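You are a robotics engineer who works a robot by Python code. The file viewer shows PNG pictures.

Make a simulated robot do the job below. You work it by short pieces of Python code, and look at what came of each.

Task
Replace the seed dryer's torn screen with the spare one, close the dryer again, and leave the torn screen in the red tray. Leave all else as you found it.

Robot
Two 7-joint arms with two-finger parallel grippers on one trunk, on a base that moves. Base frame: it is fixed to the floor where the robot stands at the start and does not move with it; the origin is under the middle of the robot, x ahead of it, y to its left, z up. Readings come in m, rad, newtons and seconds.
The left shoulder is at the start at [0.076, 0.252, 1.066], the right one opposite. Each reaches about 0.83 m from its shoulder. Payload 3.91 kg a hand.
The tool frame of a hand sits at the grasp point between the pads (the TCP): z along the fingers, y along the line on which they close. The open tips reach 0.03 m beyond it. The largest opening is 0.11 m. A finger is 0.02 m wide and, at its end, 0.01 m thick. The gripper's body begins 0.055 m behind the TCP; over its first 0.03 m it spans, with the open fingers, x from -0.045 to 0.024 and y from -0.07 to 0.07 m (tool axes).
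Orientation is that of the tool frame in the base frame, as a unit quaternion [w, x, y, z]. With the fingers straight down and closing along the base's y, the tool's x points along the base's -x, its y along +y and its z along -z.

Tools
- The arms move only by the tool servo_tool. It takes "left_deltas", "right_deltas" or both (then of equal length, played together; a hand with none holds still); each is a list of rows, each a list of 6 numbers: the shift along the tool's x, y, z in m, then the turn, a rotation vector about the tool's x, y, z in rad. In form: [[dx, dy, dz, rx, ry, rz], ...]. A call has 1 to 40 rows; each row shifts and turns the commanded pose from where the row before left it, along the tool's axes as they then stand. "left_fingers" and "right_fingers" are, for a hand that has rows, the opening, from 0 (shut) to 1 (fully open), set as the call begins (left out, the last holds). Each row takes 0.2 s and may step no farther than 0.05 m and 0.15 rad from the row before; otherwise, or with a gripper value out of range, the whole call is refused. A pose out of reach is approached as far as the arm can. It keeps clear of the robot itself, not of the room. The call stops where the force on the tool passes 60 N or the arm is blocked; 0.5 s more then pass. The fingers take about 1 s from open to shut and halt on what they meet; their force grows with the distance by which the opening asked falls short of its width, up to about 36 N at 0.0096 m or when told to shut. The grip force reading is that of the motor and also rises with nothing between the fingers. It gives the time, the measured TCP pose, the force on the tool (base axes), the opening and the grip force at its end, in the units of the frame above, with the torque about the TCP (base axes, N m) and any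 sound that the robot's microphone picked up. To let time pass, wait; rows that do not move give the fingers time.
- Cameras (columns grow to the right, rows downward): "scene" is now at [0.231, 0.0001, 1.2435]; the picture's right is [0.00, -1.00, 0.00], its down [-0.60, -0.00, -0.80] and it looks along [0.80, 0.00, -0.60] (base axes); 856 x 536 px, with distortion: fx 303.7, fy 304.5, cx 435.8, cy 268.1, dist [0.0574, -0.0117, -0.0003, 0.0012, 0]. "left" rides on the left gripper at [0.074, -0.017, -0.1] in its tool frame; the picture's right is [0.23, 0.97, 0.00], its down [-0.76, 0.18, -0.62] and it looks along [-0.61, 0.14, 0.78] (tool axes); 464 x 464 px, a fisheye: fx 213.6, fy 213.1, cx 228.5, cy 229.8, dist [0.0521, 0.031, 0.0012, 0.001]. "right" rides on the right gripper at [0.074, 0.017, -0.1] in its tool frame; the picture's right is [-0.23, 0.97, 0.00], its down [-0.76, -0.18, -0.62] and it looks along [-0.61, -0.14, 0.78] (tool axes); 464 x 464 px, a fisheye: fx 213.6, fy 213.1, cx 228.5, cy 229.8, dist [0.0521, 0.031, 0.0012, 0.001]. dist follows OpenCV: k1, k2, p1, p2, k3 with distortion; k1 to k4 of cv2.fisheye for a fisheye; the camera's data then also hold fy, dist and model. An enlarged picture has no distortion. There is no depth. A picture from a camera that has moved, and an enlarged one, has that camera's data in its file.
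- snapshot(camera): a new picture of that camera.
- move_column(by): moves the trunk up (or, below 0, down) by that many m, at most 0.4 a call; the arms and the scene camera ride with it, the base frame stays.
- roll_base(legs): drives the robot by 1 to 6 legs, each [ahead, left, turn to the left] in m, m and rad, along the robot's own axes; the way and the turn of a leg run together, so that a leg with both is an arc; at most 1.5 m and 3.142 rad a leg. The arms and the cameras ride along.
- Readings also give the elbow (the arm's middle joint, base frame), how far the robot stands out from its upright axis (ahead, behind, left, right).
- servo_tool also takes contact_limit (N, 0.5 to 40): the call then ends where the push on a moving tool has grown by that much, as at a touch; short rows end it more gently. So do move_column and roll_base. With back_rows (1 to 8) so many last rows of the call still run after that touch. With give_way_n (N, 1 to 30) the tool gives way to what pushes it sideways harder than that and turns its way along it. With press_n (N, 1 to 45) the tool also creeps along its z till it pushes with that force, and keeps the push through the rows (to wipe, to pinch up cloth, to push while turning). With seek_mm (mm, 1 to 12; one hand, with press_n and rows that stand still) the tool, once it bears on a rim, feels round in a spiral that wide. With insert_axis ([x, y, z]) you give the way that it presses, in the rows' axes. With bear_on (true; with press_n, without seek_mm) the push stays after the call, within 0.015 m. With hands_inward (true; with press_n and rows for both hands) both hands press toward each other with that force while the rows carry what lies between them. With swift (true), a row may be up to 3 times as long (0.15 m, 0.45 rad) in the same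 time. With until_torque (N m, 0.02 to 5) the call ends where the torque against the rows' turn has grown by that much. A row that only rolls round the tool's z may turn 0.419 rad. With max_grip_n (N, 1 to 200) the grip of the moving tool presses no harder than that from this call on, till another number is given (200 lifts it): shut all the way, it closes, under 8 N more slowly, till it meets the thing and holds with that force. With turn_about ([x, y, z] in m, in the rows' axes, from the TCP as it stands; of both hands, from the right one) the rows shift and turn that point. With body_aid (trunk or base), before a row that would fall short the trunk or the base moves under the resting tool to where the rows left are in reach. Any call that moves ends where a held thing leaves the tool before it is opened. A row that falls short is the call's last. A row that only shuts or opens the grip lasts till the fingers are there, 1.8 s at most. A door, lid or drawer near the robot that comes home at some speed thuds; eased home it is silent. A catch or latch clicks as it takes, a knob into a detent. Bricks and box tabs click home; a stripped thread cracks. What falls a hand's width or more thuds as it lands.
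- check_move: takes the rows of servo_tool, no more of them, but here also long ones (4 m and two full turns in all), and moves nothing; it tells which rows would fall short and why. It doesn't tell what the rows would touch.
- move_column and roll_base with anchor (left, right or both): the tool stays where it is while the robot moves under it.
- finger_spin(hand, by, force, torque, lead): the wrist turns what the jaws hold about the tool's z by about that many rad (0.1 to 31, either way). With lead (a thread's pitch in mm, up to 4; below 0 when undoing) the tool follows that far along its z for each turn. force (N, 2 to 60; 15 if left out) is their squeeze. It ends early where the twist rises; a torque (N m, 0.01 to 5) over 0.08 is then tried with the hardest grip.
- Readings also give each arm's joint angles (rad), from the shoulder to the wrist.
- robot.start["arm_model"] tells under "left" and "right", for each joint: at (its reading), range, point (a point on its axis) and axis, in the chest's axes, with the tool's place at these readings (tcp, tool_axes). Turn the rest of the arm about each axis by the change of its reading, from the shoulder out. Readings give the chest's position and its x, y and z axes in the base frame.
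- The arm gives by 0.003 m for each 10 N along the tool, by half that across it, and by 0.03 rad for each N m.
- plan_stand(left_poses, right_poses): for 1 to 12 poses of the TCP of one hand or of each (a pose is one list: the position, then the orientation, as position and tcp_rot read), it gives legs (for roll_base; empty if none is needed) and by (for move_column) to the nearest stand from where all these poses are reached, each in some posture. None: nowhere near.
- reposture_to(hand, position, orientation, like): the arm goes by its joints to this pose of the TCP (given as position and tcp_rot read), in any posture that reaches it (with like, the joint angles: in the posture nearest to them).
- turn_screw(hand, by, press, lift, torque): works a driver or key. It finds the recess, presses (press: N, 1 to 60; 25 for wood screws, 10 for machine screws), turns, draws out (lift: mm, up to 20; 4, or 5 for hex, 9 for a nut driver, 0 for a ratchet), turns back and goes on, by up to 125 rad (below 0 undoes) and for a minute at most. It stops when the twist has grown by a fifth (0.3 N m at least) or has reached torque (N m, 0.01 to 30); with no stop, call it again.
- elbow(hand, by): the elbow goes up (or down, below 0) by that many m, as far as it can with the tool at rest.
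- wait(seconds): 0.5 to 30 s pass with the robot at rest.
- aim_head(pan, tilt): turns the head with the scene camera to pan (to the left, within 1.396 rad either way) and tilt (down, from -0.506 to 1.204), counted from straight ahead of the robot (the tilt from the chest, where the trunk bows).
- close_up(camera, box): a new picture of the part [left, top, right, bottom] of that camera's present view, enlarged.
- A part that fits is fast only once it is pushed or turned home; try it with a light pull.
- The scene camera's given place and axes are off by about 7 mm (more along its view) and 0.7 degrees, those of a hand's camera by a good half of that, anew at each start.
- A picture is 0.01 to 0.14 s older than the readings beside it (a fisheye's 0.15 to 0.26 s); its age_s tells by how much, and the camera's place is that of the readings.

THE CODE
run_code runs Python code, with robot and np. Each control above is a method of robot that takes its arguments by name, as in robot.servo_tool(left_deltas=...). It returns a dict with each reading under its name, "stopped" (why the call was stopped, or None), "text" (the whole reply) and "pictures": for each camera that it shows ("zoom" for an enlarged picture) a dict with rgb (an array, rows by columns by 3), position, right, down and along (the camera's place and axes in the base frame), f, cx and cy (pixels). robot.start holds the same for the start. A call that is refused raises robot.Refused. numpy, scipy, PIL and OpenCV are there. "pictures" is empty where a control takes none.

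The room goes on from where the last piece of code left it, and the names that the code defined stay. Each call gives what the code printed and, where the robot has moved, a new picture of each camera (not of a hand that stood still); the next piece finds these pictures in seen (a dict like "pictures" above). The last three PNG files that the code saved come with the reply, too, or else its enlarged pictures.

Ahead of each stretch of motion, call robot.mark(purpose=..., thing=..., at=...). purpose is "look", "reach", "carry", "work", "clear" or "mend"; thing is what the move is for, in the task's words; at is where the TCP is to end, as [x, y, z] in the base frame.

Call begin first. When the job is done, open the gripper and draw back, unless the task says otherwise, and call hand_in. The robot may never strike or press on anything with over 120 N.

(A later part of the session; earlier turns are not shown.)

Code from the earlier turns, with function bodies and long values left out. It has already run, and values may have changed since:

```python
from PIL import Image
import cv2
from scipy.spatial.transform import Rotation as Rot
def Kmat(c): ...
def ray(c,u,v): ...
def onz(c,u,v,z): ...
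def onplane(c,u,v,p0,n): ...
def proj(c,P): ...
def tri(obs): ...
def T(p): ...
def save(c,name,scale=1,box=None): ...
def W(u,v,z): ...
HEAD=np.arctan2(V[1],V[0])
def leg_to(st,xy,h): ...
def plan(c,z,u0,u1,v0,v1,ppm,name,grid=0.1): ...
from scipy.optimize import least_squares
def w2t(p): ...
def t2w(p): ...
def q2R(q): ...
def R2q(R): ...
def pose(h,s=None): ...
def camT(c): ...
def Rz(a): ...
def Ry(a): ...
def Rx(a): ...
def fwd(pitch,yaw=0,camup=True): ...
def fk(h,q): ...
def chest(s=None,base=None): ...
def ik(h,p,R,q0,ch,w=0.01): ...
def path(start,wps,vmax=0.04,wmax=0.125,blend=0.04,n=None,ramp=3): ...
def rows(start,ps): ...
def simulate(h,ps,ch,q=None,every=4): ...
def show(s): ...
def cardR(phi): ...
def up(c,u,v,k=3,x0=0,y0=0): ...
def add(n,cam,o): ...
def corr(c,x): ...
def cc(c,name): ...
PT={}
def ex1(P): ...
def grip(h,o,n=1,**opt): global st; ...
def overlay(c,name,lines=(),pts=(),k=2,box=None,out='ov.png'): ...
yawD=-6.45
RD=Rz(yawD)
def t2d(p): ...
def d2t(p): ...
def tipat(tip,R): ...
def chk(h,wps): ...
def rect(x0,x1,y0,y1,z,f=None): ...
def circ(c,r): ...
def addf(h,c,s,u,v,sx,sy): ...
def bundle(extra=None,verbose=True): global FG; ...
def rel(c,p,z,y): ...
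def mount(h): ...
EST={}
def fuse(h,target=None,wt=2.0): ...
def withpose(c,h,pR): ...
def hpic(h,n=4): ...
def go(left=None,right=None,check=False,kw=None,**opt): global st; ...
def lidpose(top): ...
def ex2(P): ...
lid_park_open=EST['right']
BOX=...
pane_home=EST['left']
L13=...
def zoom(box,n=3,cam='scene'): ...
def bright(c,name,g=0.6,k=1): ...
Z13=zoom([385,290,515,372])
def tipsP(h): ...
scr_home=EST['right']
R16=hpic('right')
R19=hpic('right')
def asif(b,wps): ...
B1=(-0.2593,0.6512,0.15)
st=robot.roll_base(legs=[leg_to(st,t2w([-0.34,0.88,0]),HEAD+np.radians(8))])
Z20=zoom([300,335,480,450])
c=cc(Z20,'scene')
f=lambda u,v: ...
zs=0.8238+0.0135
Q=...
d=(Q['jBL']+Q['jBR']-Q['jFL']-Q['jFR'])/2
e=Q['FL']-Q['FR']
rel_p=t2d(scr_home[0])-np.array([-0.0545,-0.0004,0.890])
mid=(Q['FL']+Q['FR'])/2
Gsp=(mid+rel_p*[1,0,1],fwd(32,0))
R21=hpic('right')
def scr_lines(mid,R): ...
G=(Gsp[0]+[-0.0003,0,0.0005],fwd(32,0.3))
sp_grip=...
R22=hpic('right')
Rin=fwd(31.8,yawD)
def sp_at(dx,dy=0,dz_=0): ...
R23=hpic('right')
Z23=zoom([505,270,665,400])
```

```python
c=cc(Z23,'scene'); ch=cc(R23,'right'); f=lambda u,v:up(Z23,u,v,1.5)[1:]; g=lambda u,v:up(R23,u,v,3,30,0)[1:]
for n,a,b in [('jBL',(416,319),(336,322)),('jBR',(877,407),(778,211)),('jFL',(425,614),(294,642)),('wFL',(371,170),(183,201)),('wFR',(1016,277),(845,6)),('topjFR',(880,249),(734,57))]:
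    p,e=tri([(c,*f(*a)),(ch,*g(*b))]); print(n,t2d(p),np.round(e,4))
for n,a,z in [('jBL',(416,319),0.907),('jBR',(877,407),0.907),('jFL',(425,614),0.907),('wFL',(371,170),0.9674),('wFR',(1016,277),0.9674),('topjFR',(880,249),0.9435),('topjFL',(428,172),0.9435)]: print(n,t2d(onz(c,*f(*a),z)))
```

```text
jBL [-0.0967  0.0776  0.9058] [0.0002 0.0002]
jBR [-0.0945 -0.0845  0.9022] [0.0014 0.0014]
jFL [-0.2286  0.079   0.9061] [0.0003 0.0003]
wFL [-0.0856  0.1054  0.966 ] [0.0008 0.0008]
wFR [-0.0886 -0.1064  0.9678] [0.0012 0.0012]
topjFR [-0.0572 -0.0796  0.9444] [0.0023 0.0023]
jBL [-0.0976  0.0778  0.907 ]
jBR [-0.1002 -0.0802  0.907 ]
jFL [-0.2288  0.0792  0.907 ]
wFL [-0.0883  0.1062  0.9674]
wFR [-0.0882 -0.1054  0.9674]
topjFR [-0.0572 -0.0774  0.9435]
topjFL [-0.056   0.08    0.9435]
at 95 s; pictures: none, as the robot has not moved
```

```python
Rin=fwd(31.7,yawD+0.3)
robot.mark(purpose="work", thing="spare screen", at=list(t2w(sp_at(0)[0])))
go(right=[sp_at(-0.168,0.0002,0.005),sp_at(-0.06,0.0002,0.004),sp_at(-0.006,0.0002,0.002)],kw=dict(vmax=0.005,ramp=1,blend=0.003),contact_limit=4)
R24=hpic('right'); print(t2d(EST['right'][0]))
Image.fromarray(cv2.resize((255*(np.vstack([R16['rgb'][110:270,60:400],R24['rgb'][110:270,60:400]])/255.)**0.6).astype(np.uint8),None,fx=3,fy=3,interpolation=cv2.INTER_CUBIC)).save('a.png')
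Z24=zoom([515,265,655,365]); bright(Z24,'b.png',0.8,1.5)
```

```text
t 102.4 stopped: None base [-0.3374  0.8761] 7.66
left [0.0808 1.2858 1.1691] z [ 0.7681  0.0173 -0.6401] y [ 0.0253 -0.9997  0.0035] F [ 0.1  0.  -0.8] Tq [-0.01  0.03  0.  ] w 0.0394 gf 35.6 
    q [1.635, 1.398, -1.265, 2.246, -2.101, 1.091, 0.857] elb [-0.3112  1.4568  1.2439]
right [0.3035 0.6232 0.9191] z [ 0.8444 -0.0948 -0.5273] y [-0.1096 -0.994   0.0031] F [-2.  -3.1 -0.3] Tq [-0.03  0.1  -0.01] w 0.0273 gf 35.9 
    q [1.524, 0.831, -1.922, 1.607, 0.136, -0.939, -1.307] elb [-0.0252  0.436   1.1731]
  >> right joints allow a turn about the tool's z of: [6.283, -2.094]
est right [0.3032 0.6223 0.9178] off target [0.0007 0.0004 0.0003] [-0.0643  0.0709 -0.0744]
[-0.0889  0.0003  0.9178]
at 102 s; pictures: scene, right, a.png, b.png
```

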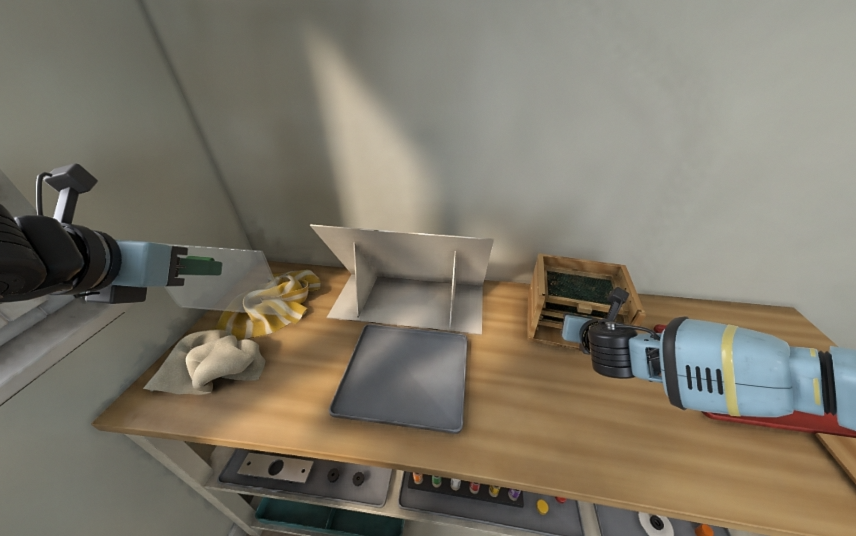

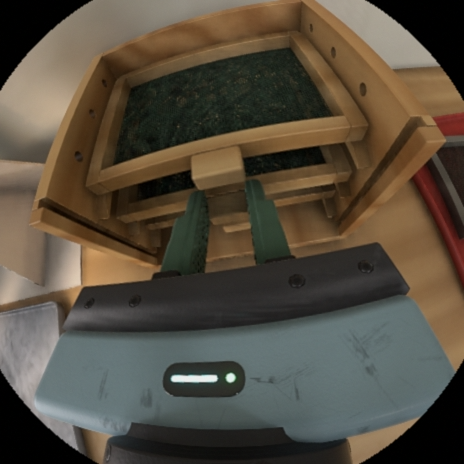

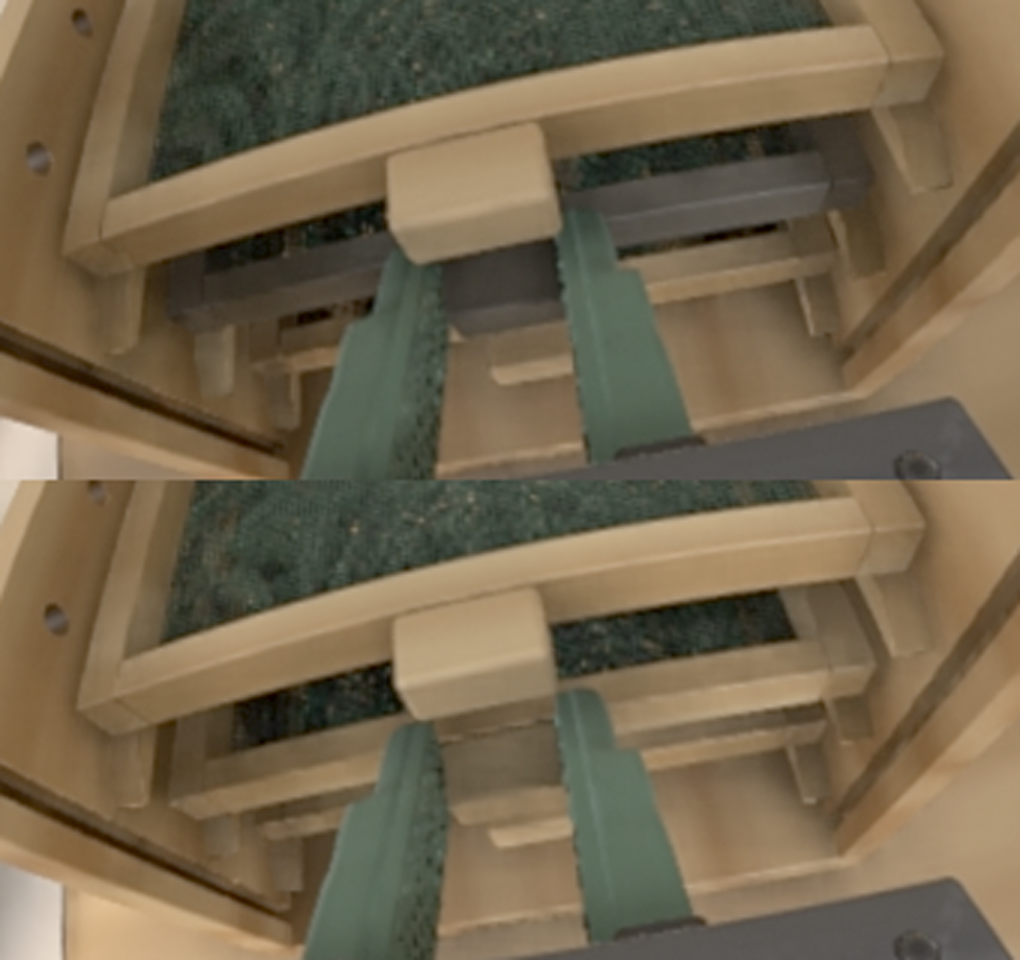

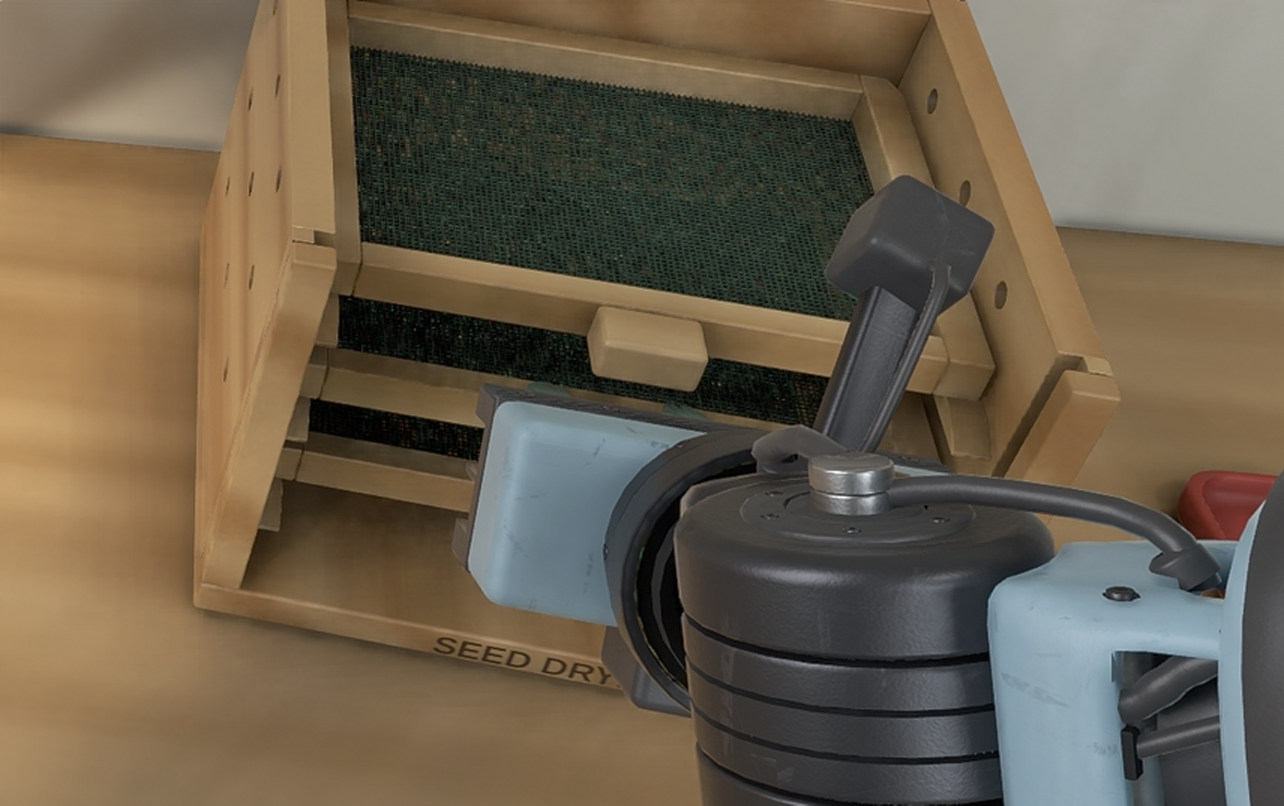

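```python
Rin=fwd(31.8,yawD+0.1)
go(right=[sp_at(0.0025,-0.0005,0.0008)],kw=dict(vmax=0.0012,ramp=1),contact_limit=4)
R25=hpic('right'); print(t2d(EST['right'][0]))
Image.fromarray(cv2.resize((255*(np.vstack([R16['rgb'][110:270,60:400],R25['rgb'][110:270,60:400]])/255.)**0.6).astype(np.uint8),None,fx=3,fy=3,interpolation=cv2.INTER_CUBIC)).save('a.png')
```

```text
t 104.5 stopped: stopped in row 7 (right hand): the force on the tool changed by as much as was asked; the commanded pose now lies on the row's line, as far along as the tool got base [-0.3374  0.876 ] 7.66
left [0.0808 1.2863 1.1689] z [ 0.7681  0.0173 -0.6401] y [ 0.0253 -0.9997  0.0035] F [ 0.8  0.  -1.4] Tq [-0.01  0.03 -0.04] w 0.0394 gf 36.1 
    q [1.635, 1.398, -1.265, 2.246, -2.101, 1.091, 0.857] elb [-0.3112  1.4568  1.2439]
right [0.3098 0.6221 0.9179] z [ 0.8444 -0.0948 -0.5273] y [-0.1096 -0.994   0.0031] F [-0.7  0.3 -0.4] Tq [0.03 0.05 0.  ] w 0.0273 gf 36.0 
    q [1.522, 0.822, -1.92, 1.578, 0.14, -0.918, -1.311] elb [-0.0236  0.44    1.1803]
  >> right joints allow a turn about the tool's z of: [6.283, -2.094]
  >> stopped in row 7 (right hand): the force on the tool changed by as much as was asked; the commanded pose now lies on the row's line, as far along as the tool got
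est right [0.3099 0.6221 0.9172] off target [-0.0009  0.0019  0.0008] [-0.1807  0.0578  0.0289]
[-0.0822  0.0009  0.9172]
at 105 s; pictures: scene, right, a.png
```

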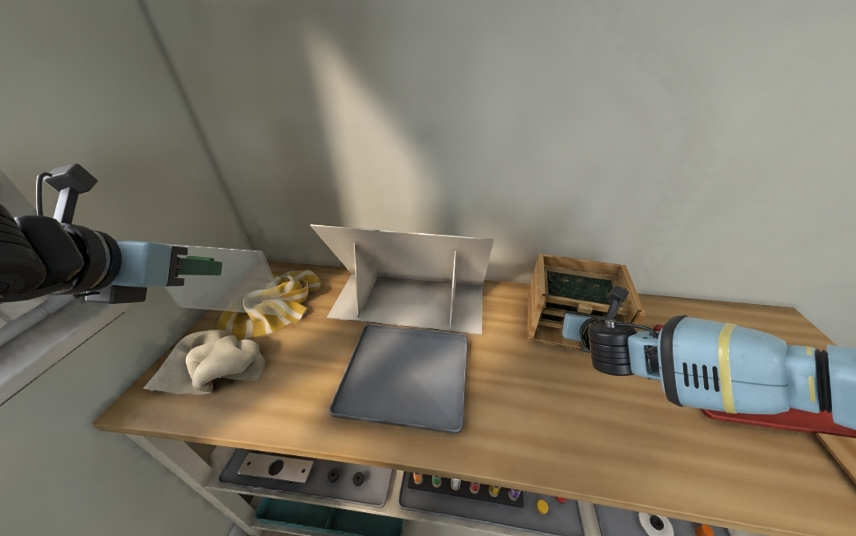

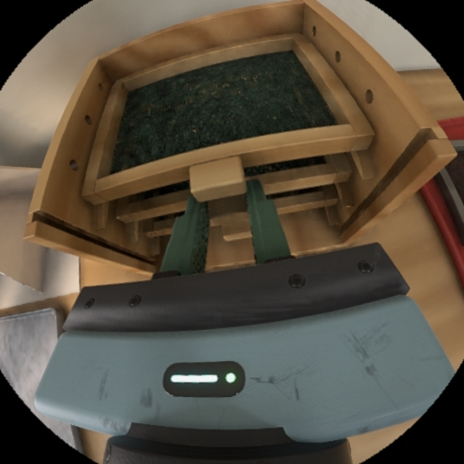

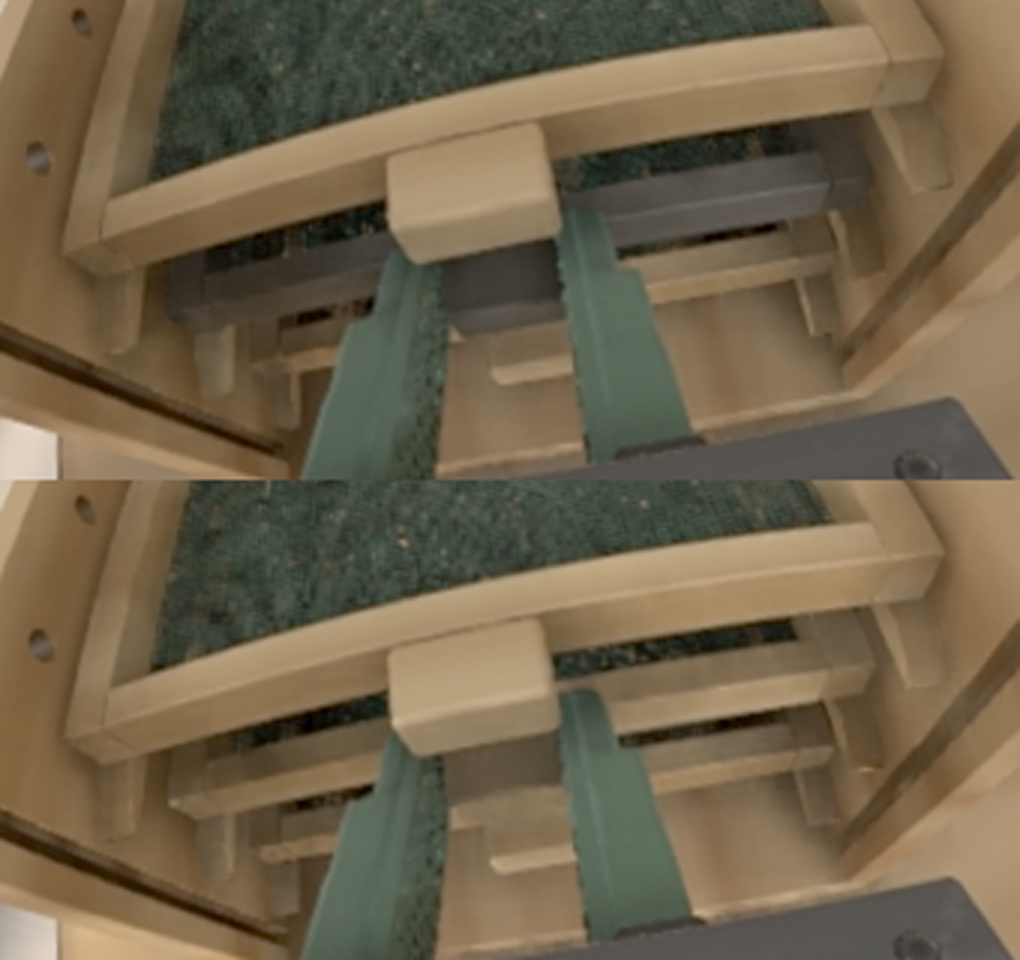

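```python
robot.mark(purpose="clear", thing="spare screen", at=list(t2w([0.08,0.56,0.95])))
grip('right',0.46); fuse('right',EST['right'],1)
p,R=EST['right']
go(right=[(p-0.07*RD[:,0],R),([0.08,0.56,0.95],fwd(45,8))],kw=dict(vmax=0.03,blend=0.02))
Z26=zoom([515,255,655,365]); bright(Z26,'a.png',0.8,1.3)
robot.mark(purpose="carry", thing="seed dryer's front pane", at=list(t2w(pane_home[0])))
st=robot.roll_base(legs=[leg_to(st,t2w([B1[0],B1[1],0]),HEAD+np.radians(B1[2]))]); show(st)
fuse('left'); fuse('right')
Z27=zoom([385,290,515,372]); bright(Z27,'b.png',0.7,1.5)
```

```text
t 105.1 stopped: None base [-0.3374  0.8761] 7.66
left [0.0808 1.2863 1.1689] z [ 0.7681  0.0173 -0.6401] y [ 0.0253 -0.9997  0.0035] F [-0.5  0.7 -1.5] Tq [ 0.01  0.04 -0.01] w 0.0394 gf 35.7 
    q [1.635, 1.398, -1.267, 2.246, -2.101, 1.091, 0.857] elb [-0.3112  1.4568  1.2439]
right [0.3118 0.6217 0.9173] z [ 0.8444 -0.0948 -0.5273] y [-0.1096 -0.994   0.0031] F [ 0.3 -0.4 -0.6] Tq [-0.02  0.01 -0.02] w 0.0508 gf 0.0 
    q [1.522, 0.824, -1.92, 1.578, 0.14, -0.916, -1.311] elb [-0.0236  0.44    1.1803]
  >> right joints allow a turn about the tool's z of: [6.283, -2.094]
t 107.7 stopped: None base [-0.3374  0.8761] 7.66
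left [0.0807 1.2863 1.1689] z [ 0.7681  0.0173 -0.6401] y [ 0.0253 -0.9997  0.0035] F [-0.3  0.3 -1.3] Tq [ 0.01  0.04 -0.02] w 0.0394 gf 35.7 
    q [1.637, 1.398, -1.265, 2.246, -2.101, 1.091, 0.857] elb [-0.3112  1.4568  1.2439]
right [0.0809 0.5597 0.9506] z [ 0.7064  0.1012 -0.7005] y [ 0.1387 -0.9903 -0.0032] F [ 0.1  0.3 -0.1] Tq [0.03 0.01 0.02] w 0.0508 gf 0.0 
    q [1.583, 1.51, -2.032, 2.37, 0.178, -0.855, -1.662] elb [-0.2023  0.3089  1.2243]
  >> right joints allow a turn about the tool's z of: [4.712, -1.396]
est right [0.0803 0.5597 0.9502] off target [ 0.0003 -0.0003  0.0002] [ 0.1091 -0.2507 -0.0469]
t 110.5 stopped: None base [-0.2618  0.6528] 0.21
left [0.2076 1.0035 1.1704] z [ 0.7627 -0.0857 -0.641 ] y [-0.1069 -0.9943  0.0057] F [ 0.6  0.7 -0.6] Tq [ 0.02  0.06 -0.01] w 0.0394 gf 35.9 
    q [1.637, 1.398, -1.265, 2.246, -2.1, 1.091, 0.857] elb [-0.1582  1.2272  1.2426]
right [0.1114 0.2822 0.9501] z [ 0.71    0.0041 -0.7042] y [ 0.0041 -1.     -0.0017] F [ 0.3 -0.1 -0.2] Tq [ 0.01 -0.02 -0.04] w 0.0508 gf 0.0 
    q [1.581, 1.508, -2.032, 2.367, 0.178, -0.853, -1.66] elb [-0.1995  0.0708  1.2217]
at 110 s; pictures: scene, right, left, a.png, b.png
```

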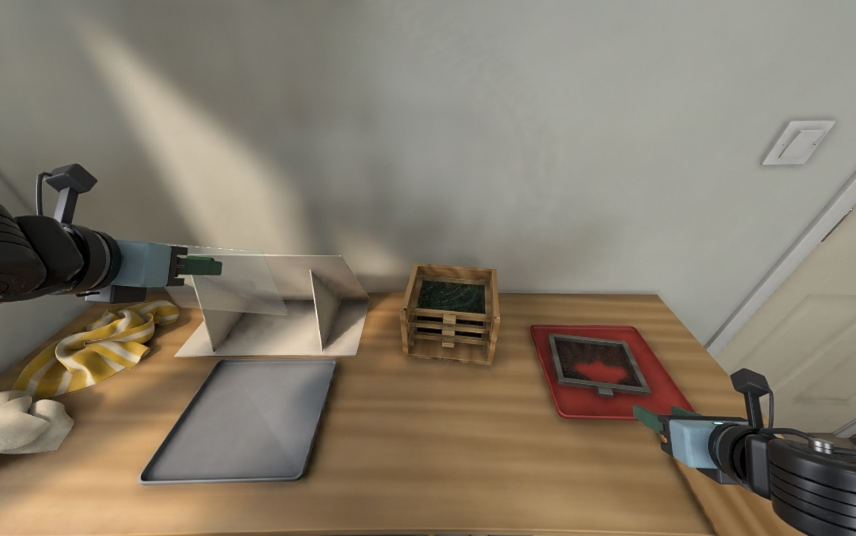

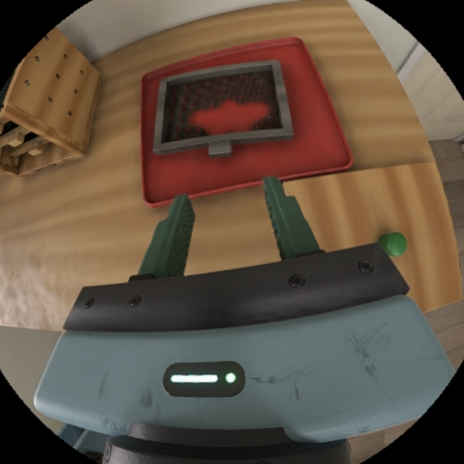

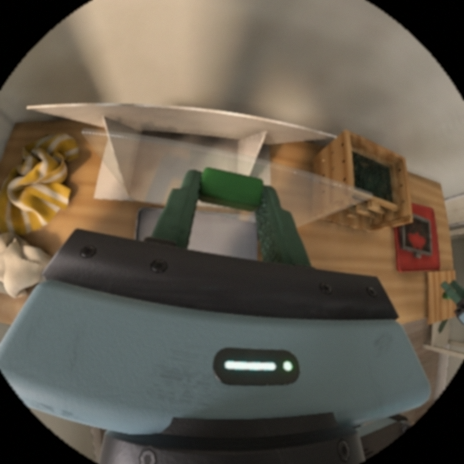

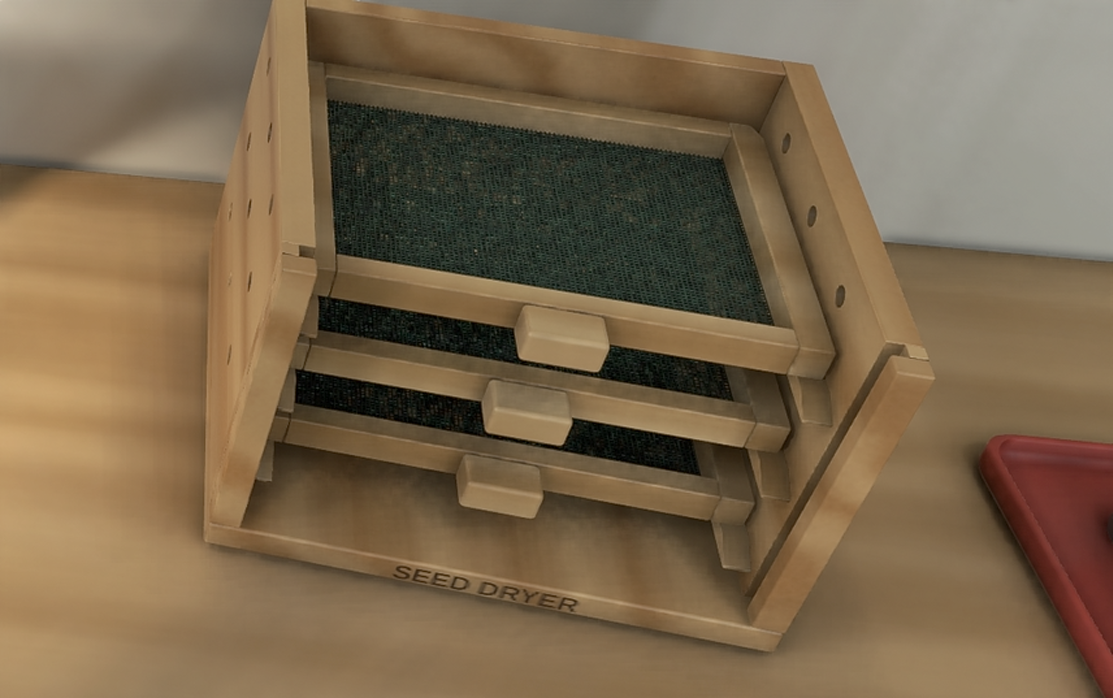

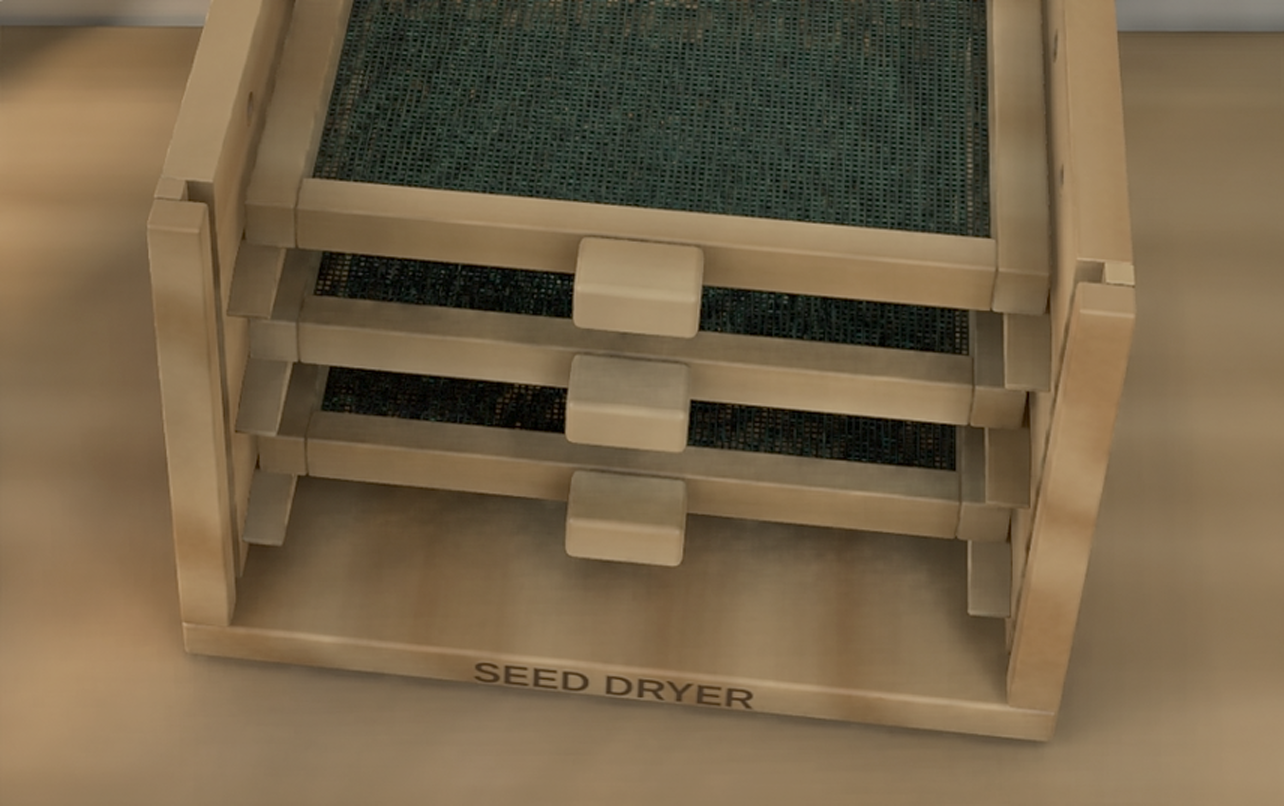

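```python
ptop=(pane_home[0]+0.0008*RD[:,0]+[0,0,0.143],pane_home[1])
wl=[(ptop[0]+[0,0,0.035],ptop[1]),ptop]
wr=[(lid_park_open[0]+[-0.003,0.0,0.05],lid_park_open[1])]
go(left=wl,right=wr,check=True,kw=dict(vmax=0.03,blend=0.025))
go(left=wl,right=wr,kw=dict(vmax=0.03,blend=0.025))
L28=hpic('left'); Z28=zoom([385,290,515,372]); bright(Z28,'b.png',0.7,1.5)
def pair(a,b,box,k,name,g=0.7,v=True):
    x0,y0,x1,y1=box; im=(np.vstack if v else np.hstack)([a['rgb'][y0:y1,x0:x1],b['rgb'][y0:y1,x0:x1]])
    Image.fromarray(cv2.resize((255*(im/255.)**g).astype(np.uint8),None,fx=k,fy=k,interpolation=cv2.INTER_CUBIC)).save(name)
pair(L13,L28,(70,90,390,260),3,'a.png')
pair(Z13,Z28,(640,80,790,250),4,'c.png',v=False)
```

```text
17 rows: every row is in reach
t 114.2 stopped: None base [-0.2617  0.6525] 0.21
left [0.2826 0.6225 1.0985] z [ 0.7622 -0.0883 -0.6414] y [-0.1126 -0.9936  0.003 ] F [-0.4  0.9 -1.9] Tq [ 0.    0.06 -0.03] w 0.0394 gf 35.6 
    q [1.614, 0.206, -1.471, 1.714, -2.566, 1.478, 1.382] elb [0.0846 0.9422 1.1978]
right [0.0603 0.1166 0.9187] z [ 0.5313  0.0852 -0.8429] y [ 0.1629 -0.9866  0.003 ] F [ 0.9 -0.2 -0.5] Tq [ 0.06  0.02 -0.01] w 0.0508 gf 0.0 
    q [1.347, 1.803, -1.78, 1.995, 1.279, -0.408, -2.983] elb [-0.292   0.0693  1.2589]
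  >> left joints allow a turn about the tool's z of: [4.538, -1.92]
  >> right joints allow a turn about the tool's z of: [6.109, 0.0]
est left [0.2825 0.6231 1.0977] off target [ 0.0004 -0.0013  0.0001] [ 0.0188  0.0014 -0.0899]
est right [0.0598 0.1161 0.9193] off target [ 0.0003 -0.0002 -0.0006] [ 0.0684 -0.0957  0.0257]
at 114 s; pictures: scene, right, left, b.png, a.png, c.png
```

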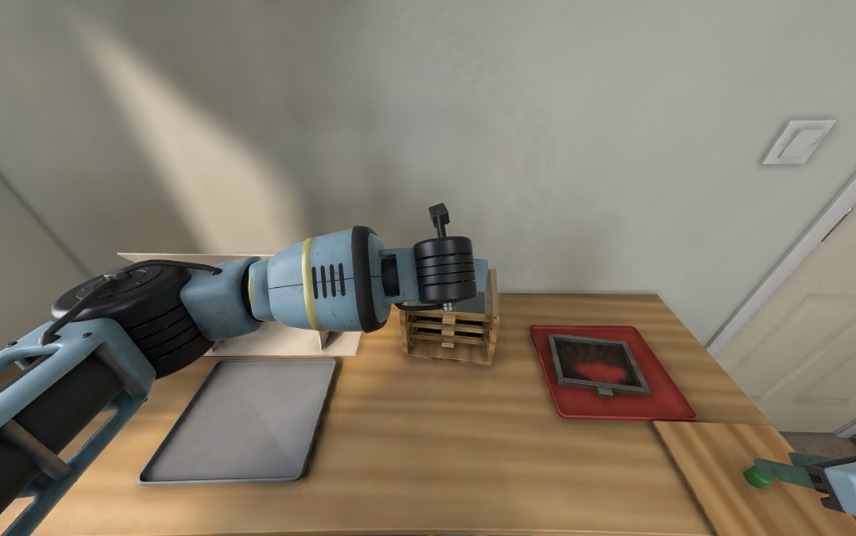

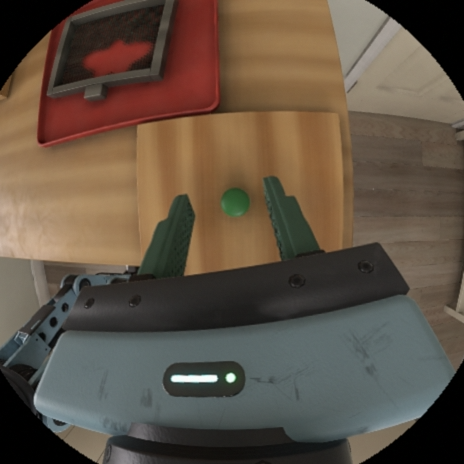

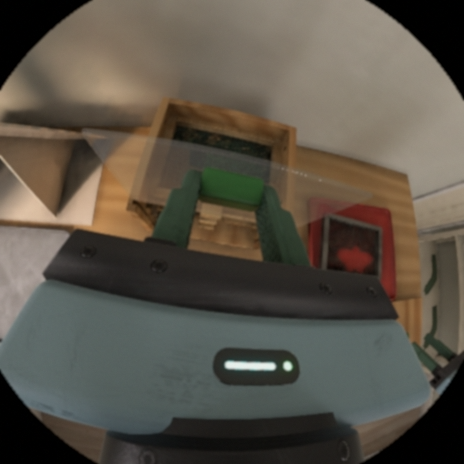

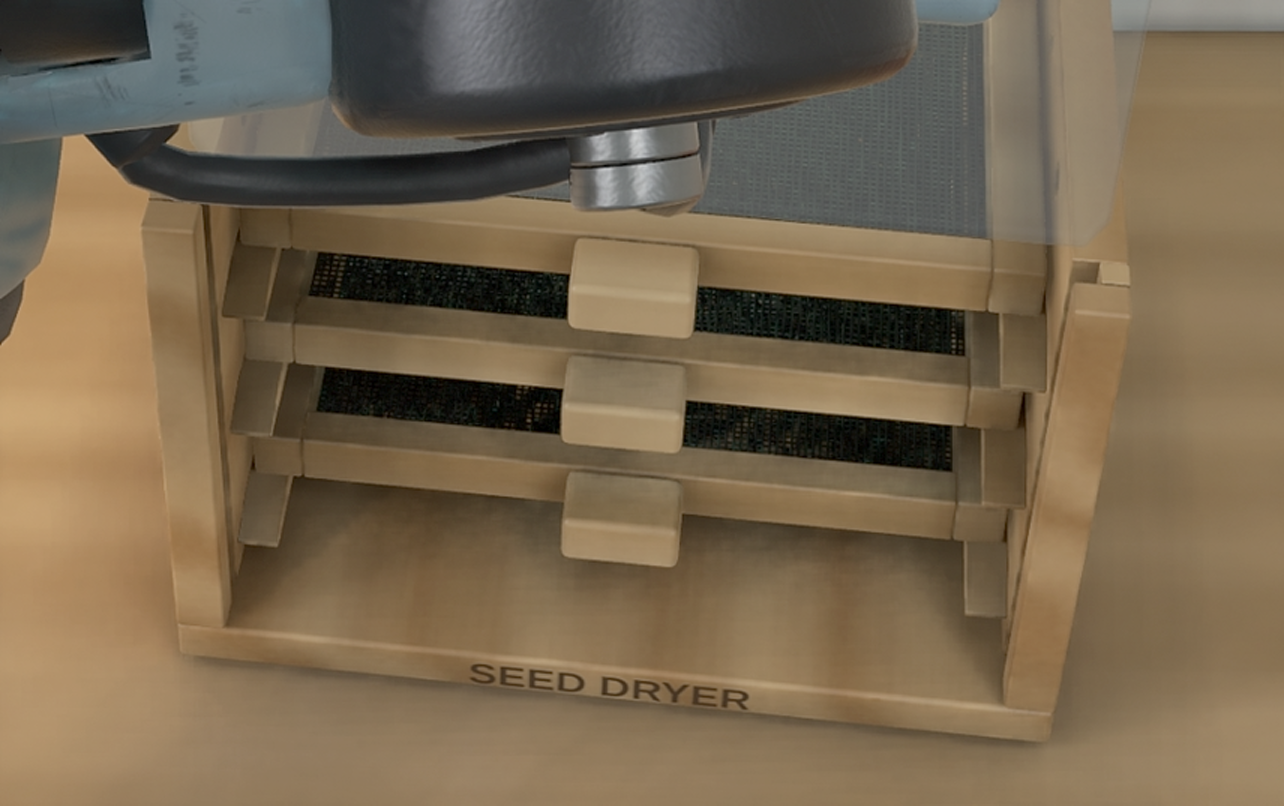

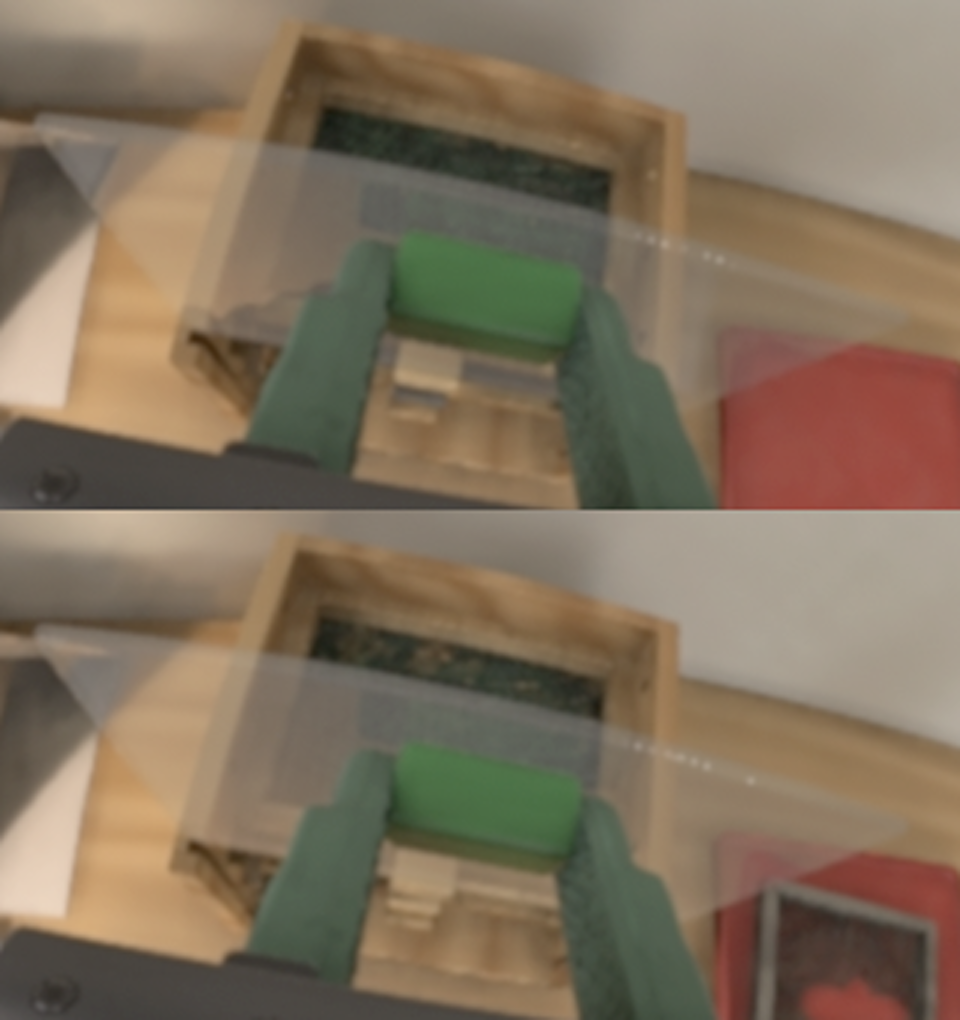

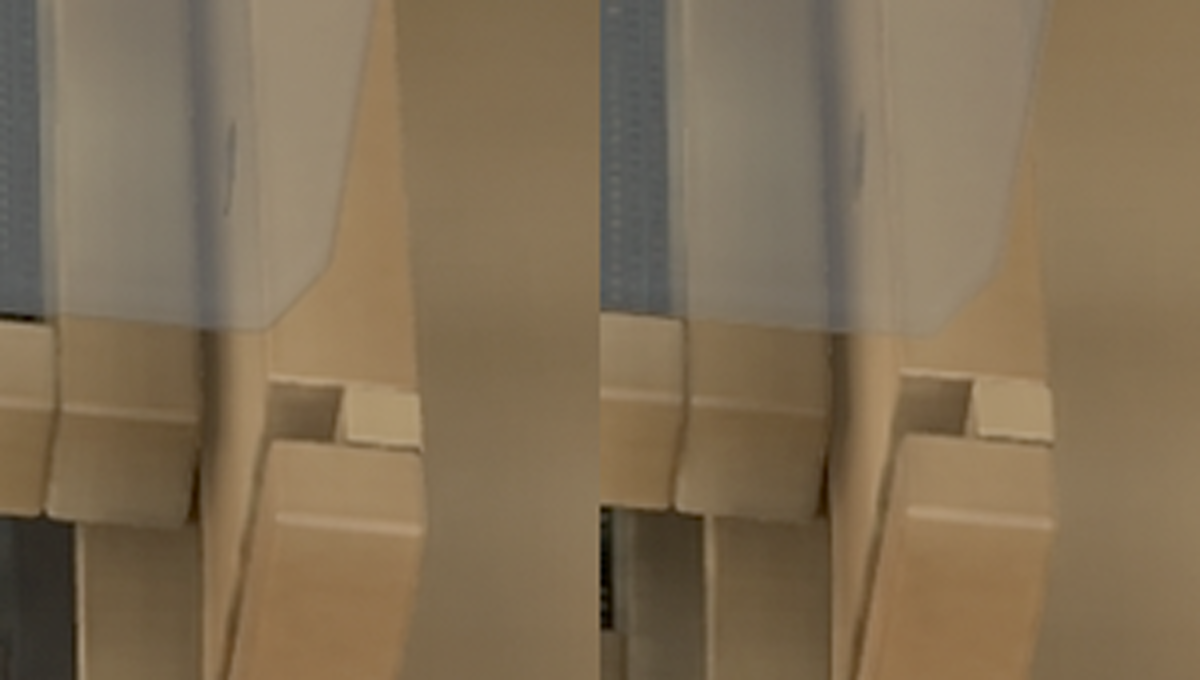

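```python
def track(a,b,u,v,r=9):
    g=lambda c:cv2.cvtColor(np.array(c['rgb'],np.uint8),cv2.COLOR_RGB2GRAY).astype(np.float32)
    k=8;m=6;u=int(round(u));v=int(round(v))
    A=cv2.resize(g(a)[v-r:v+r+1,u-r:u+r+1],None,fx=k,fy=k,interpolation=cv2.INTER_CUBIC)
    B=cv2.resize(g(b)[v-r-m:v+r+m+1,u-r-m:u+r+m+1],None,fx=k,fy=k,interpolation=cv2.INTER_CUBIC)
    _,s,_,l=cv2.minMaxLoc(cv2.matchTemplate(B,A,cv2.TM_CCOEFF_NORMED)); return u,v,u+l[0]/k-m,v+l[1]/k-m,s
def relpose(a,b,h,feats):
    """TCP pose of picture b, in the frame where picture a's pose is taken as true"""
    ca=cc(a,h); Ps=[];px=[]
    for u,v,z in feats:
        u,v,u2,v2,s=track(a,b,u,v); print((u,v),round(u2-u,2),round(v2-v,2),round(s,3))
        if s>0.9: Ps.append(onz(ca,u,v,z)); px.append((u2,v2))
    def mk(x): return (a['tcp'][0]+x[:3],Rot.from_rotvec(x[3:]).as_matrix()@a['tcp'][1])
    x0=np.r_[b['tcp'][0]-a['tcp'][0],Rot.from_matrix(b['tcp'][1]@a['tcp'][1].T).as_rotvec()]
    def f(x): return np.r_[((proj(cc(withpose(b,h,mk(x)),h),Ps)-px)/0.25).ravel(),(x-x0)/np.r_[[0.0015]*3,[0.005]*3]]
    s=least_squares(f,x0,x_scale=0.001,diff_step=None,loss='soft_l1'); print('d',s.x[:3],np.degrees(s.x[3:]),'res',np.round(s.fun[:-6]*0.25,2)); return mk(s.x)
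Tn=relpose(L13,L28,'left',[(168,101,0.9674),(295,130,0.9674),(131,207,0.9674),(176,128,0.935),(272,149,0.935),(92,223,0.823),(408,177,0.8225),(389,212,0.835),(212,212,0.942)])
def pane_corners(Tp):
    loc=(np.array([d2t([-0.0775,y,0.832]) for y in (0.0965,-0.0970)])-pane_home[0])@pane_home[1]
    return np.array([t2d(Tp[0]+Tp[1]@l) for l in loc])
print(pane_corners(L13['tcp'])); print(pane_corners(Tn)); print(pane_corners(EST['left']))
pair(Z13,Z28,(70,50,220,200),4,'c.png',v=False)
pair(L13,L28,(115,170,175,230),10,'a.png',v=False)
```

```text
(168, 101) -1.38 0.75 0.995
(295, 130) -2.5 -0.62 0.985
(131, 207) -0.5 -0.12 0.983
(176, 128) -1.12 0.0 0.984
(272, 149) -2.0 -0.5 0.966
(92, 223) 0.25 0.0 0.998
(408, 177) -1.5 -1.25 0.999
(389, 212) -1.88 -1.5 0.993
(212, 212) -2.25 -1.38 0.841
d [-0.0015 -0.0014  0.0033] [ 0.0094  0.0857 -0.321 ] res [-0.03 -0.09  0.15  0.19  0.09 -0.14 -0.17  0.33 -0.04  0.04 -0.21 -0.07 -0.05 -0.14  0.3   0.04]
[[-0.0765  0.0972  0.975 ]
 [-0.0762 -0.0963  0.9751]]
[[-0.0775  0.0954  0.9783]
 [-0.0783 -0.0981  0.9783]]
[[-0.076   0.0952  0.9751]
 [-0.0763 -0.0983  0.975 ]]
at 114 s; pictures: c.png, a.png
```

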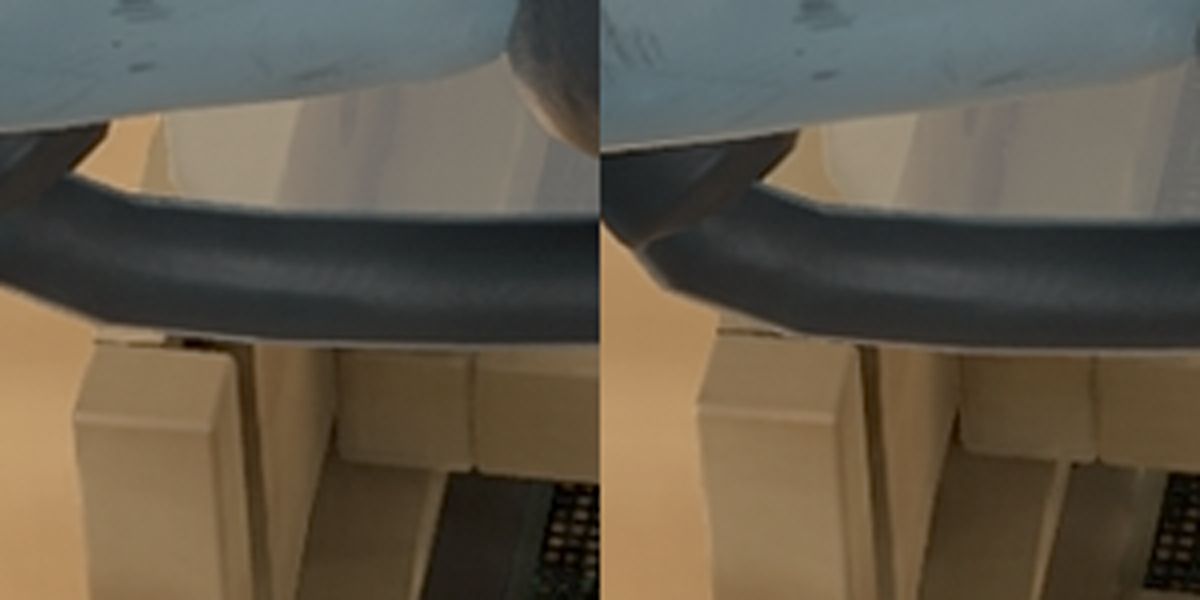

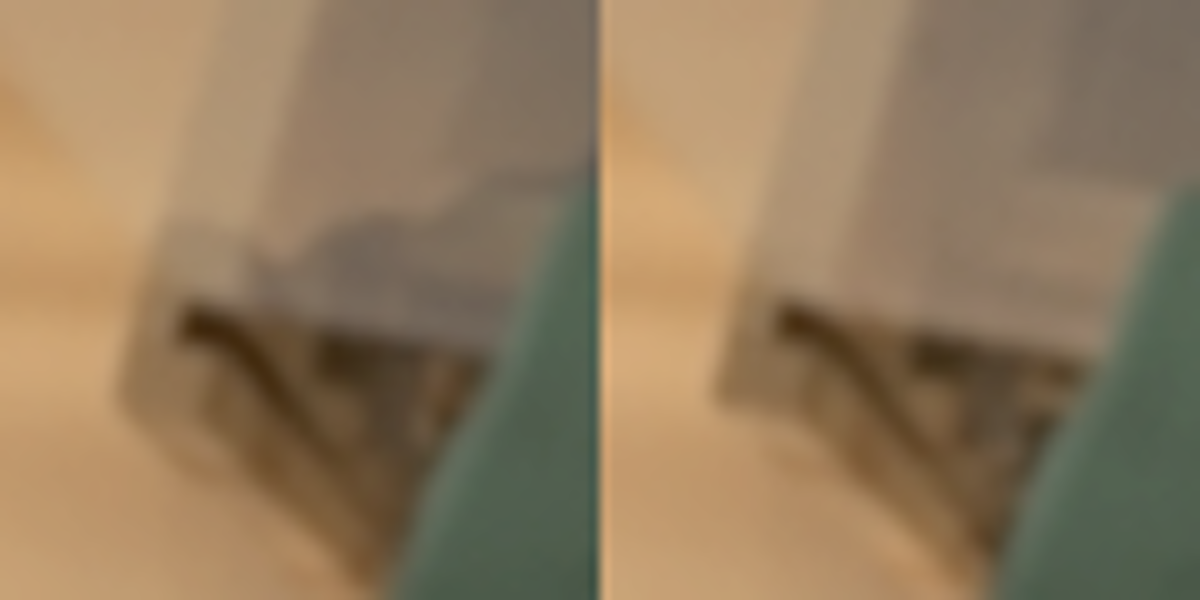

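```python
p,R=EST['left']; Rn=Rz(0.25)@R; pn=p+RD@np.array([0.0006,0.0023,0])
robot.mark(purpose="work", thing="seed dryer's front pane", at=list(t2w(pane_home[0])))
go(left=[(pn+[0,0,-0.002],Rn),(pn+[0,0,-0.028],Rn)],kw=dict(vmax=0.0025,ramp=1,blend=0.001),contact_limit=3)
L29=hpic('left'); Z29=zoom([385,290,515,372]); bright(Z29,'b.png',0.7,1.5)
pair(L13,L29,(70,90,390,260),3,'a.png')
```

```text
t 116.9 stopped: None base [-0.2617  0.6525] 0.21
left [0.2825 0.6253 1.0692] z [ 0.7608 -0.0843 -0.6435] y [-0.1057 -0.9944  0.0053] F [-0.5 -0.7 -0.8] Tq [-0.06  0.05 -0.03] w 0.0394 gf 35.6 
    q [1.567, 0.213, -1.503, 1.707, -2.618, 1.452, 1.408] elb [0.0792 0.9435 1.1809]
right [0.0603 0.1168 0.9187] z [ 0.53    0.0875 -0.8434] y [ 0.1658 -0.9862  0.0019] F [0.5 0.4 0.3] Tq [-0.05 -0.01 -0.01] w 0.0508 gf 0.1 
    q [1.349, 1.803, -1.78, 1.995, 1.276, -0.408, -2.979] elb [-0.292   0.0693  1.2589]
  >> left joints allow a turn about the tool's z of: [4.189, -1.92]
est left [0.283  0.6251 1.0691] off target [-0.0003 -0.0002 -0.0005] [-0.0428  0.0769  0.0483]
at 117 s; pictures: scene, left, b.png, a.png
```

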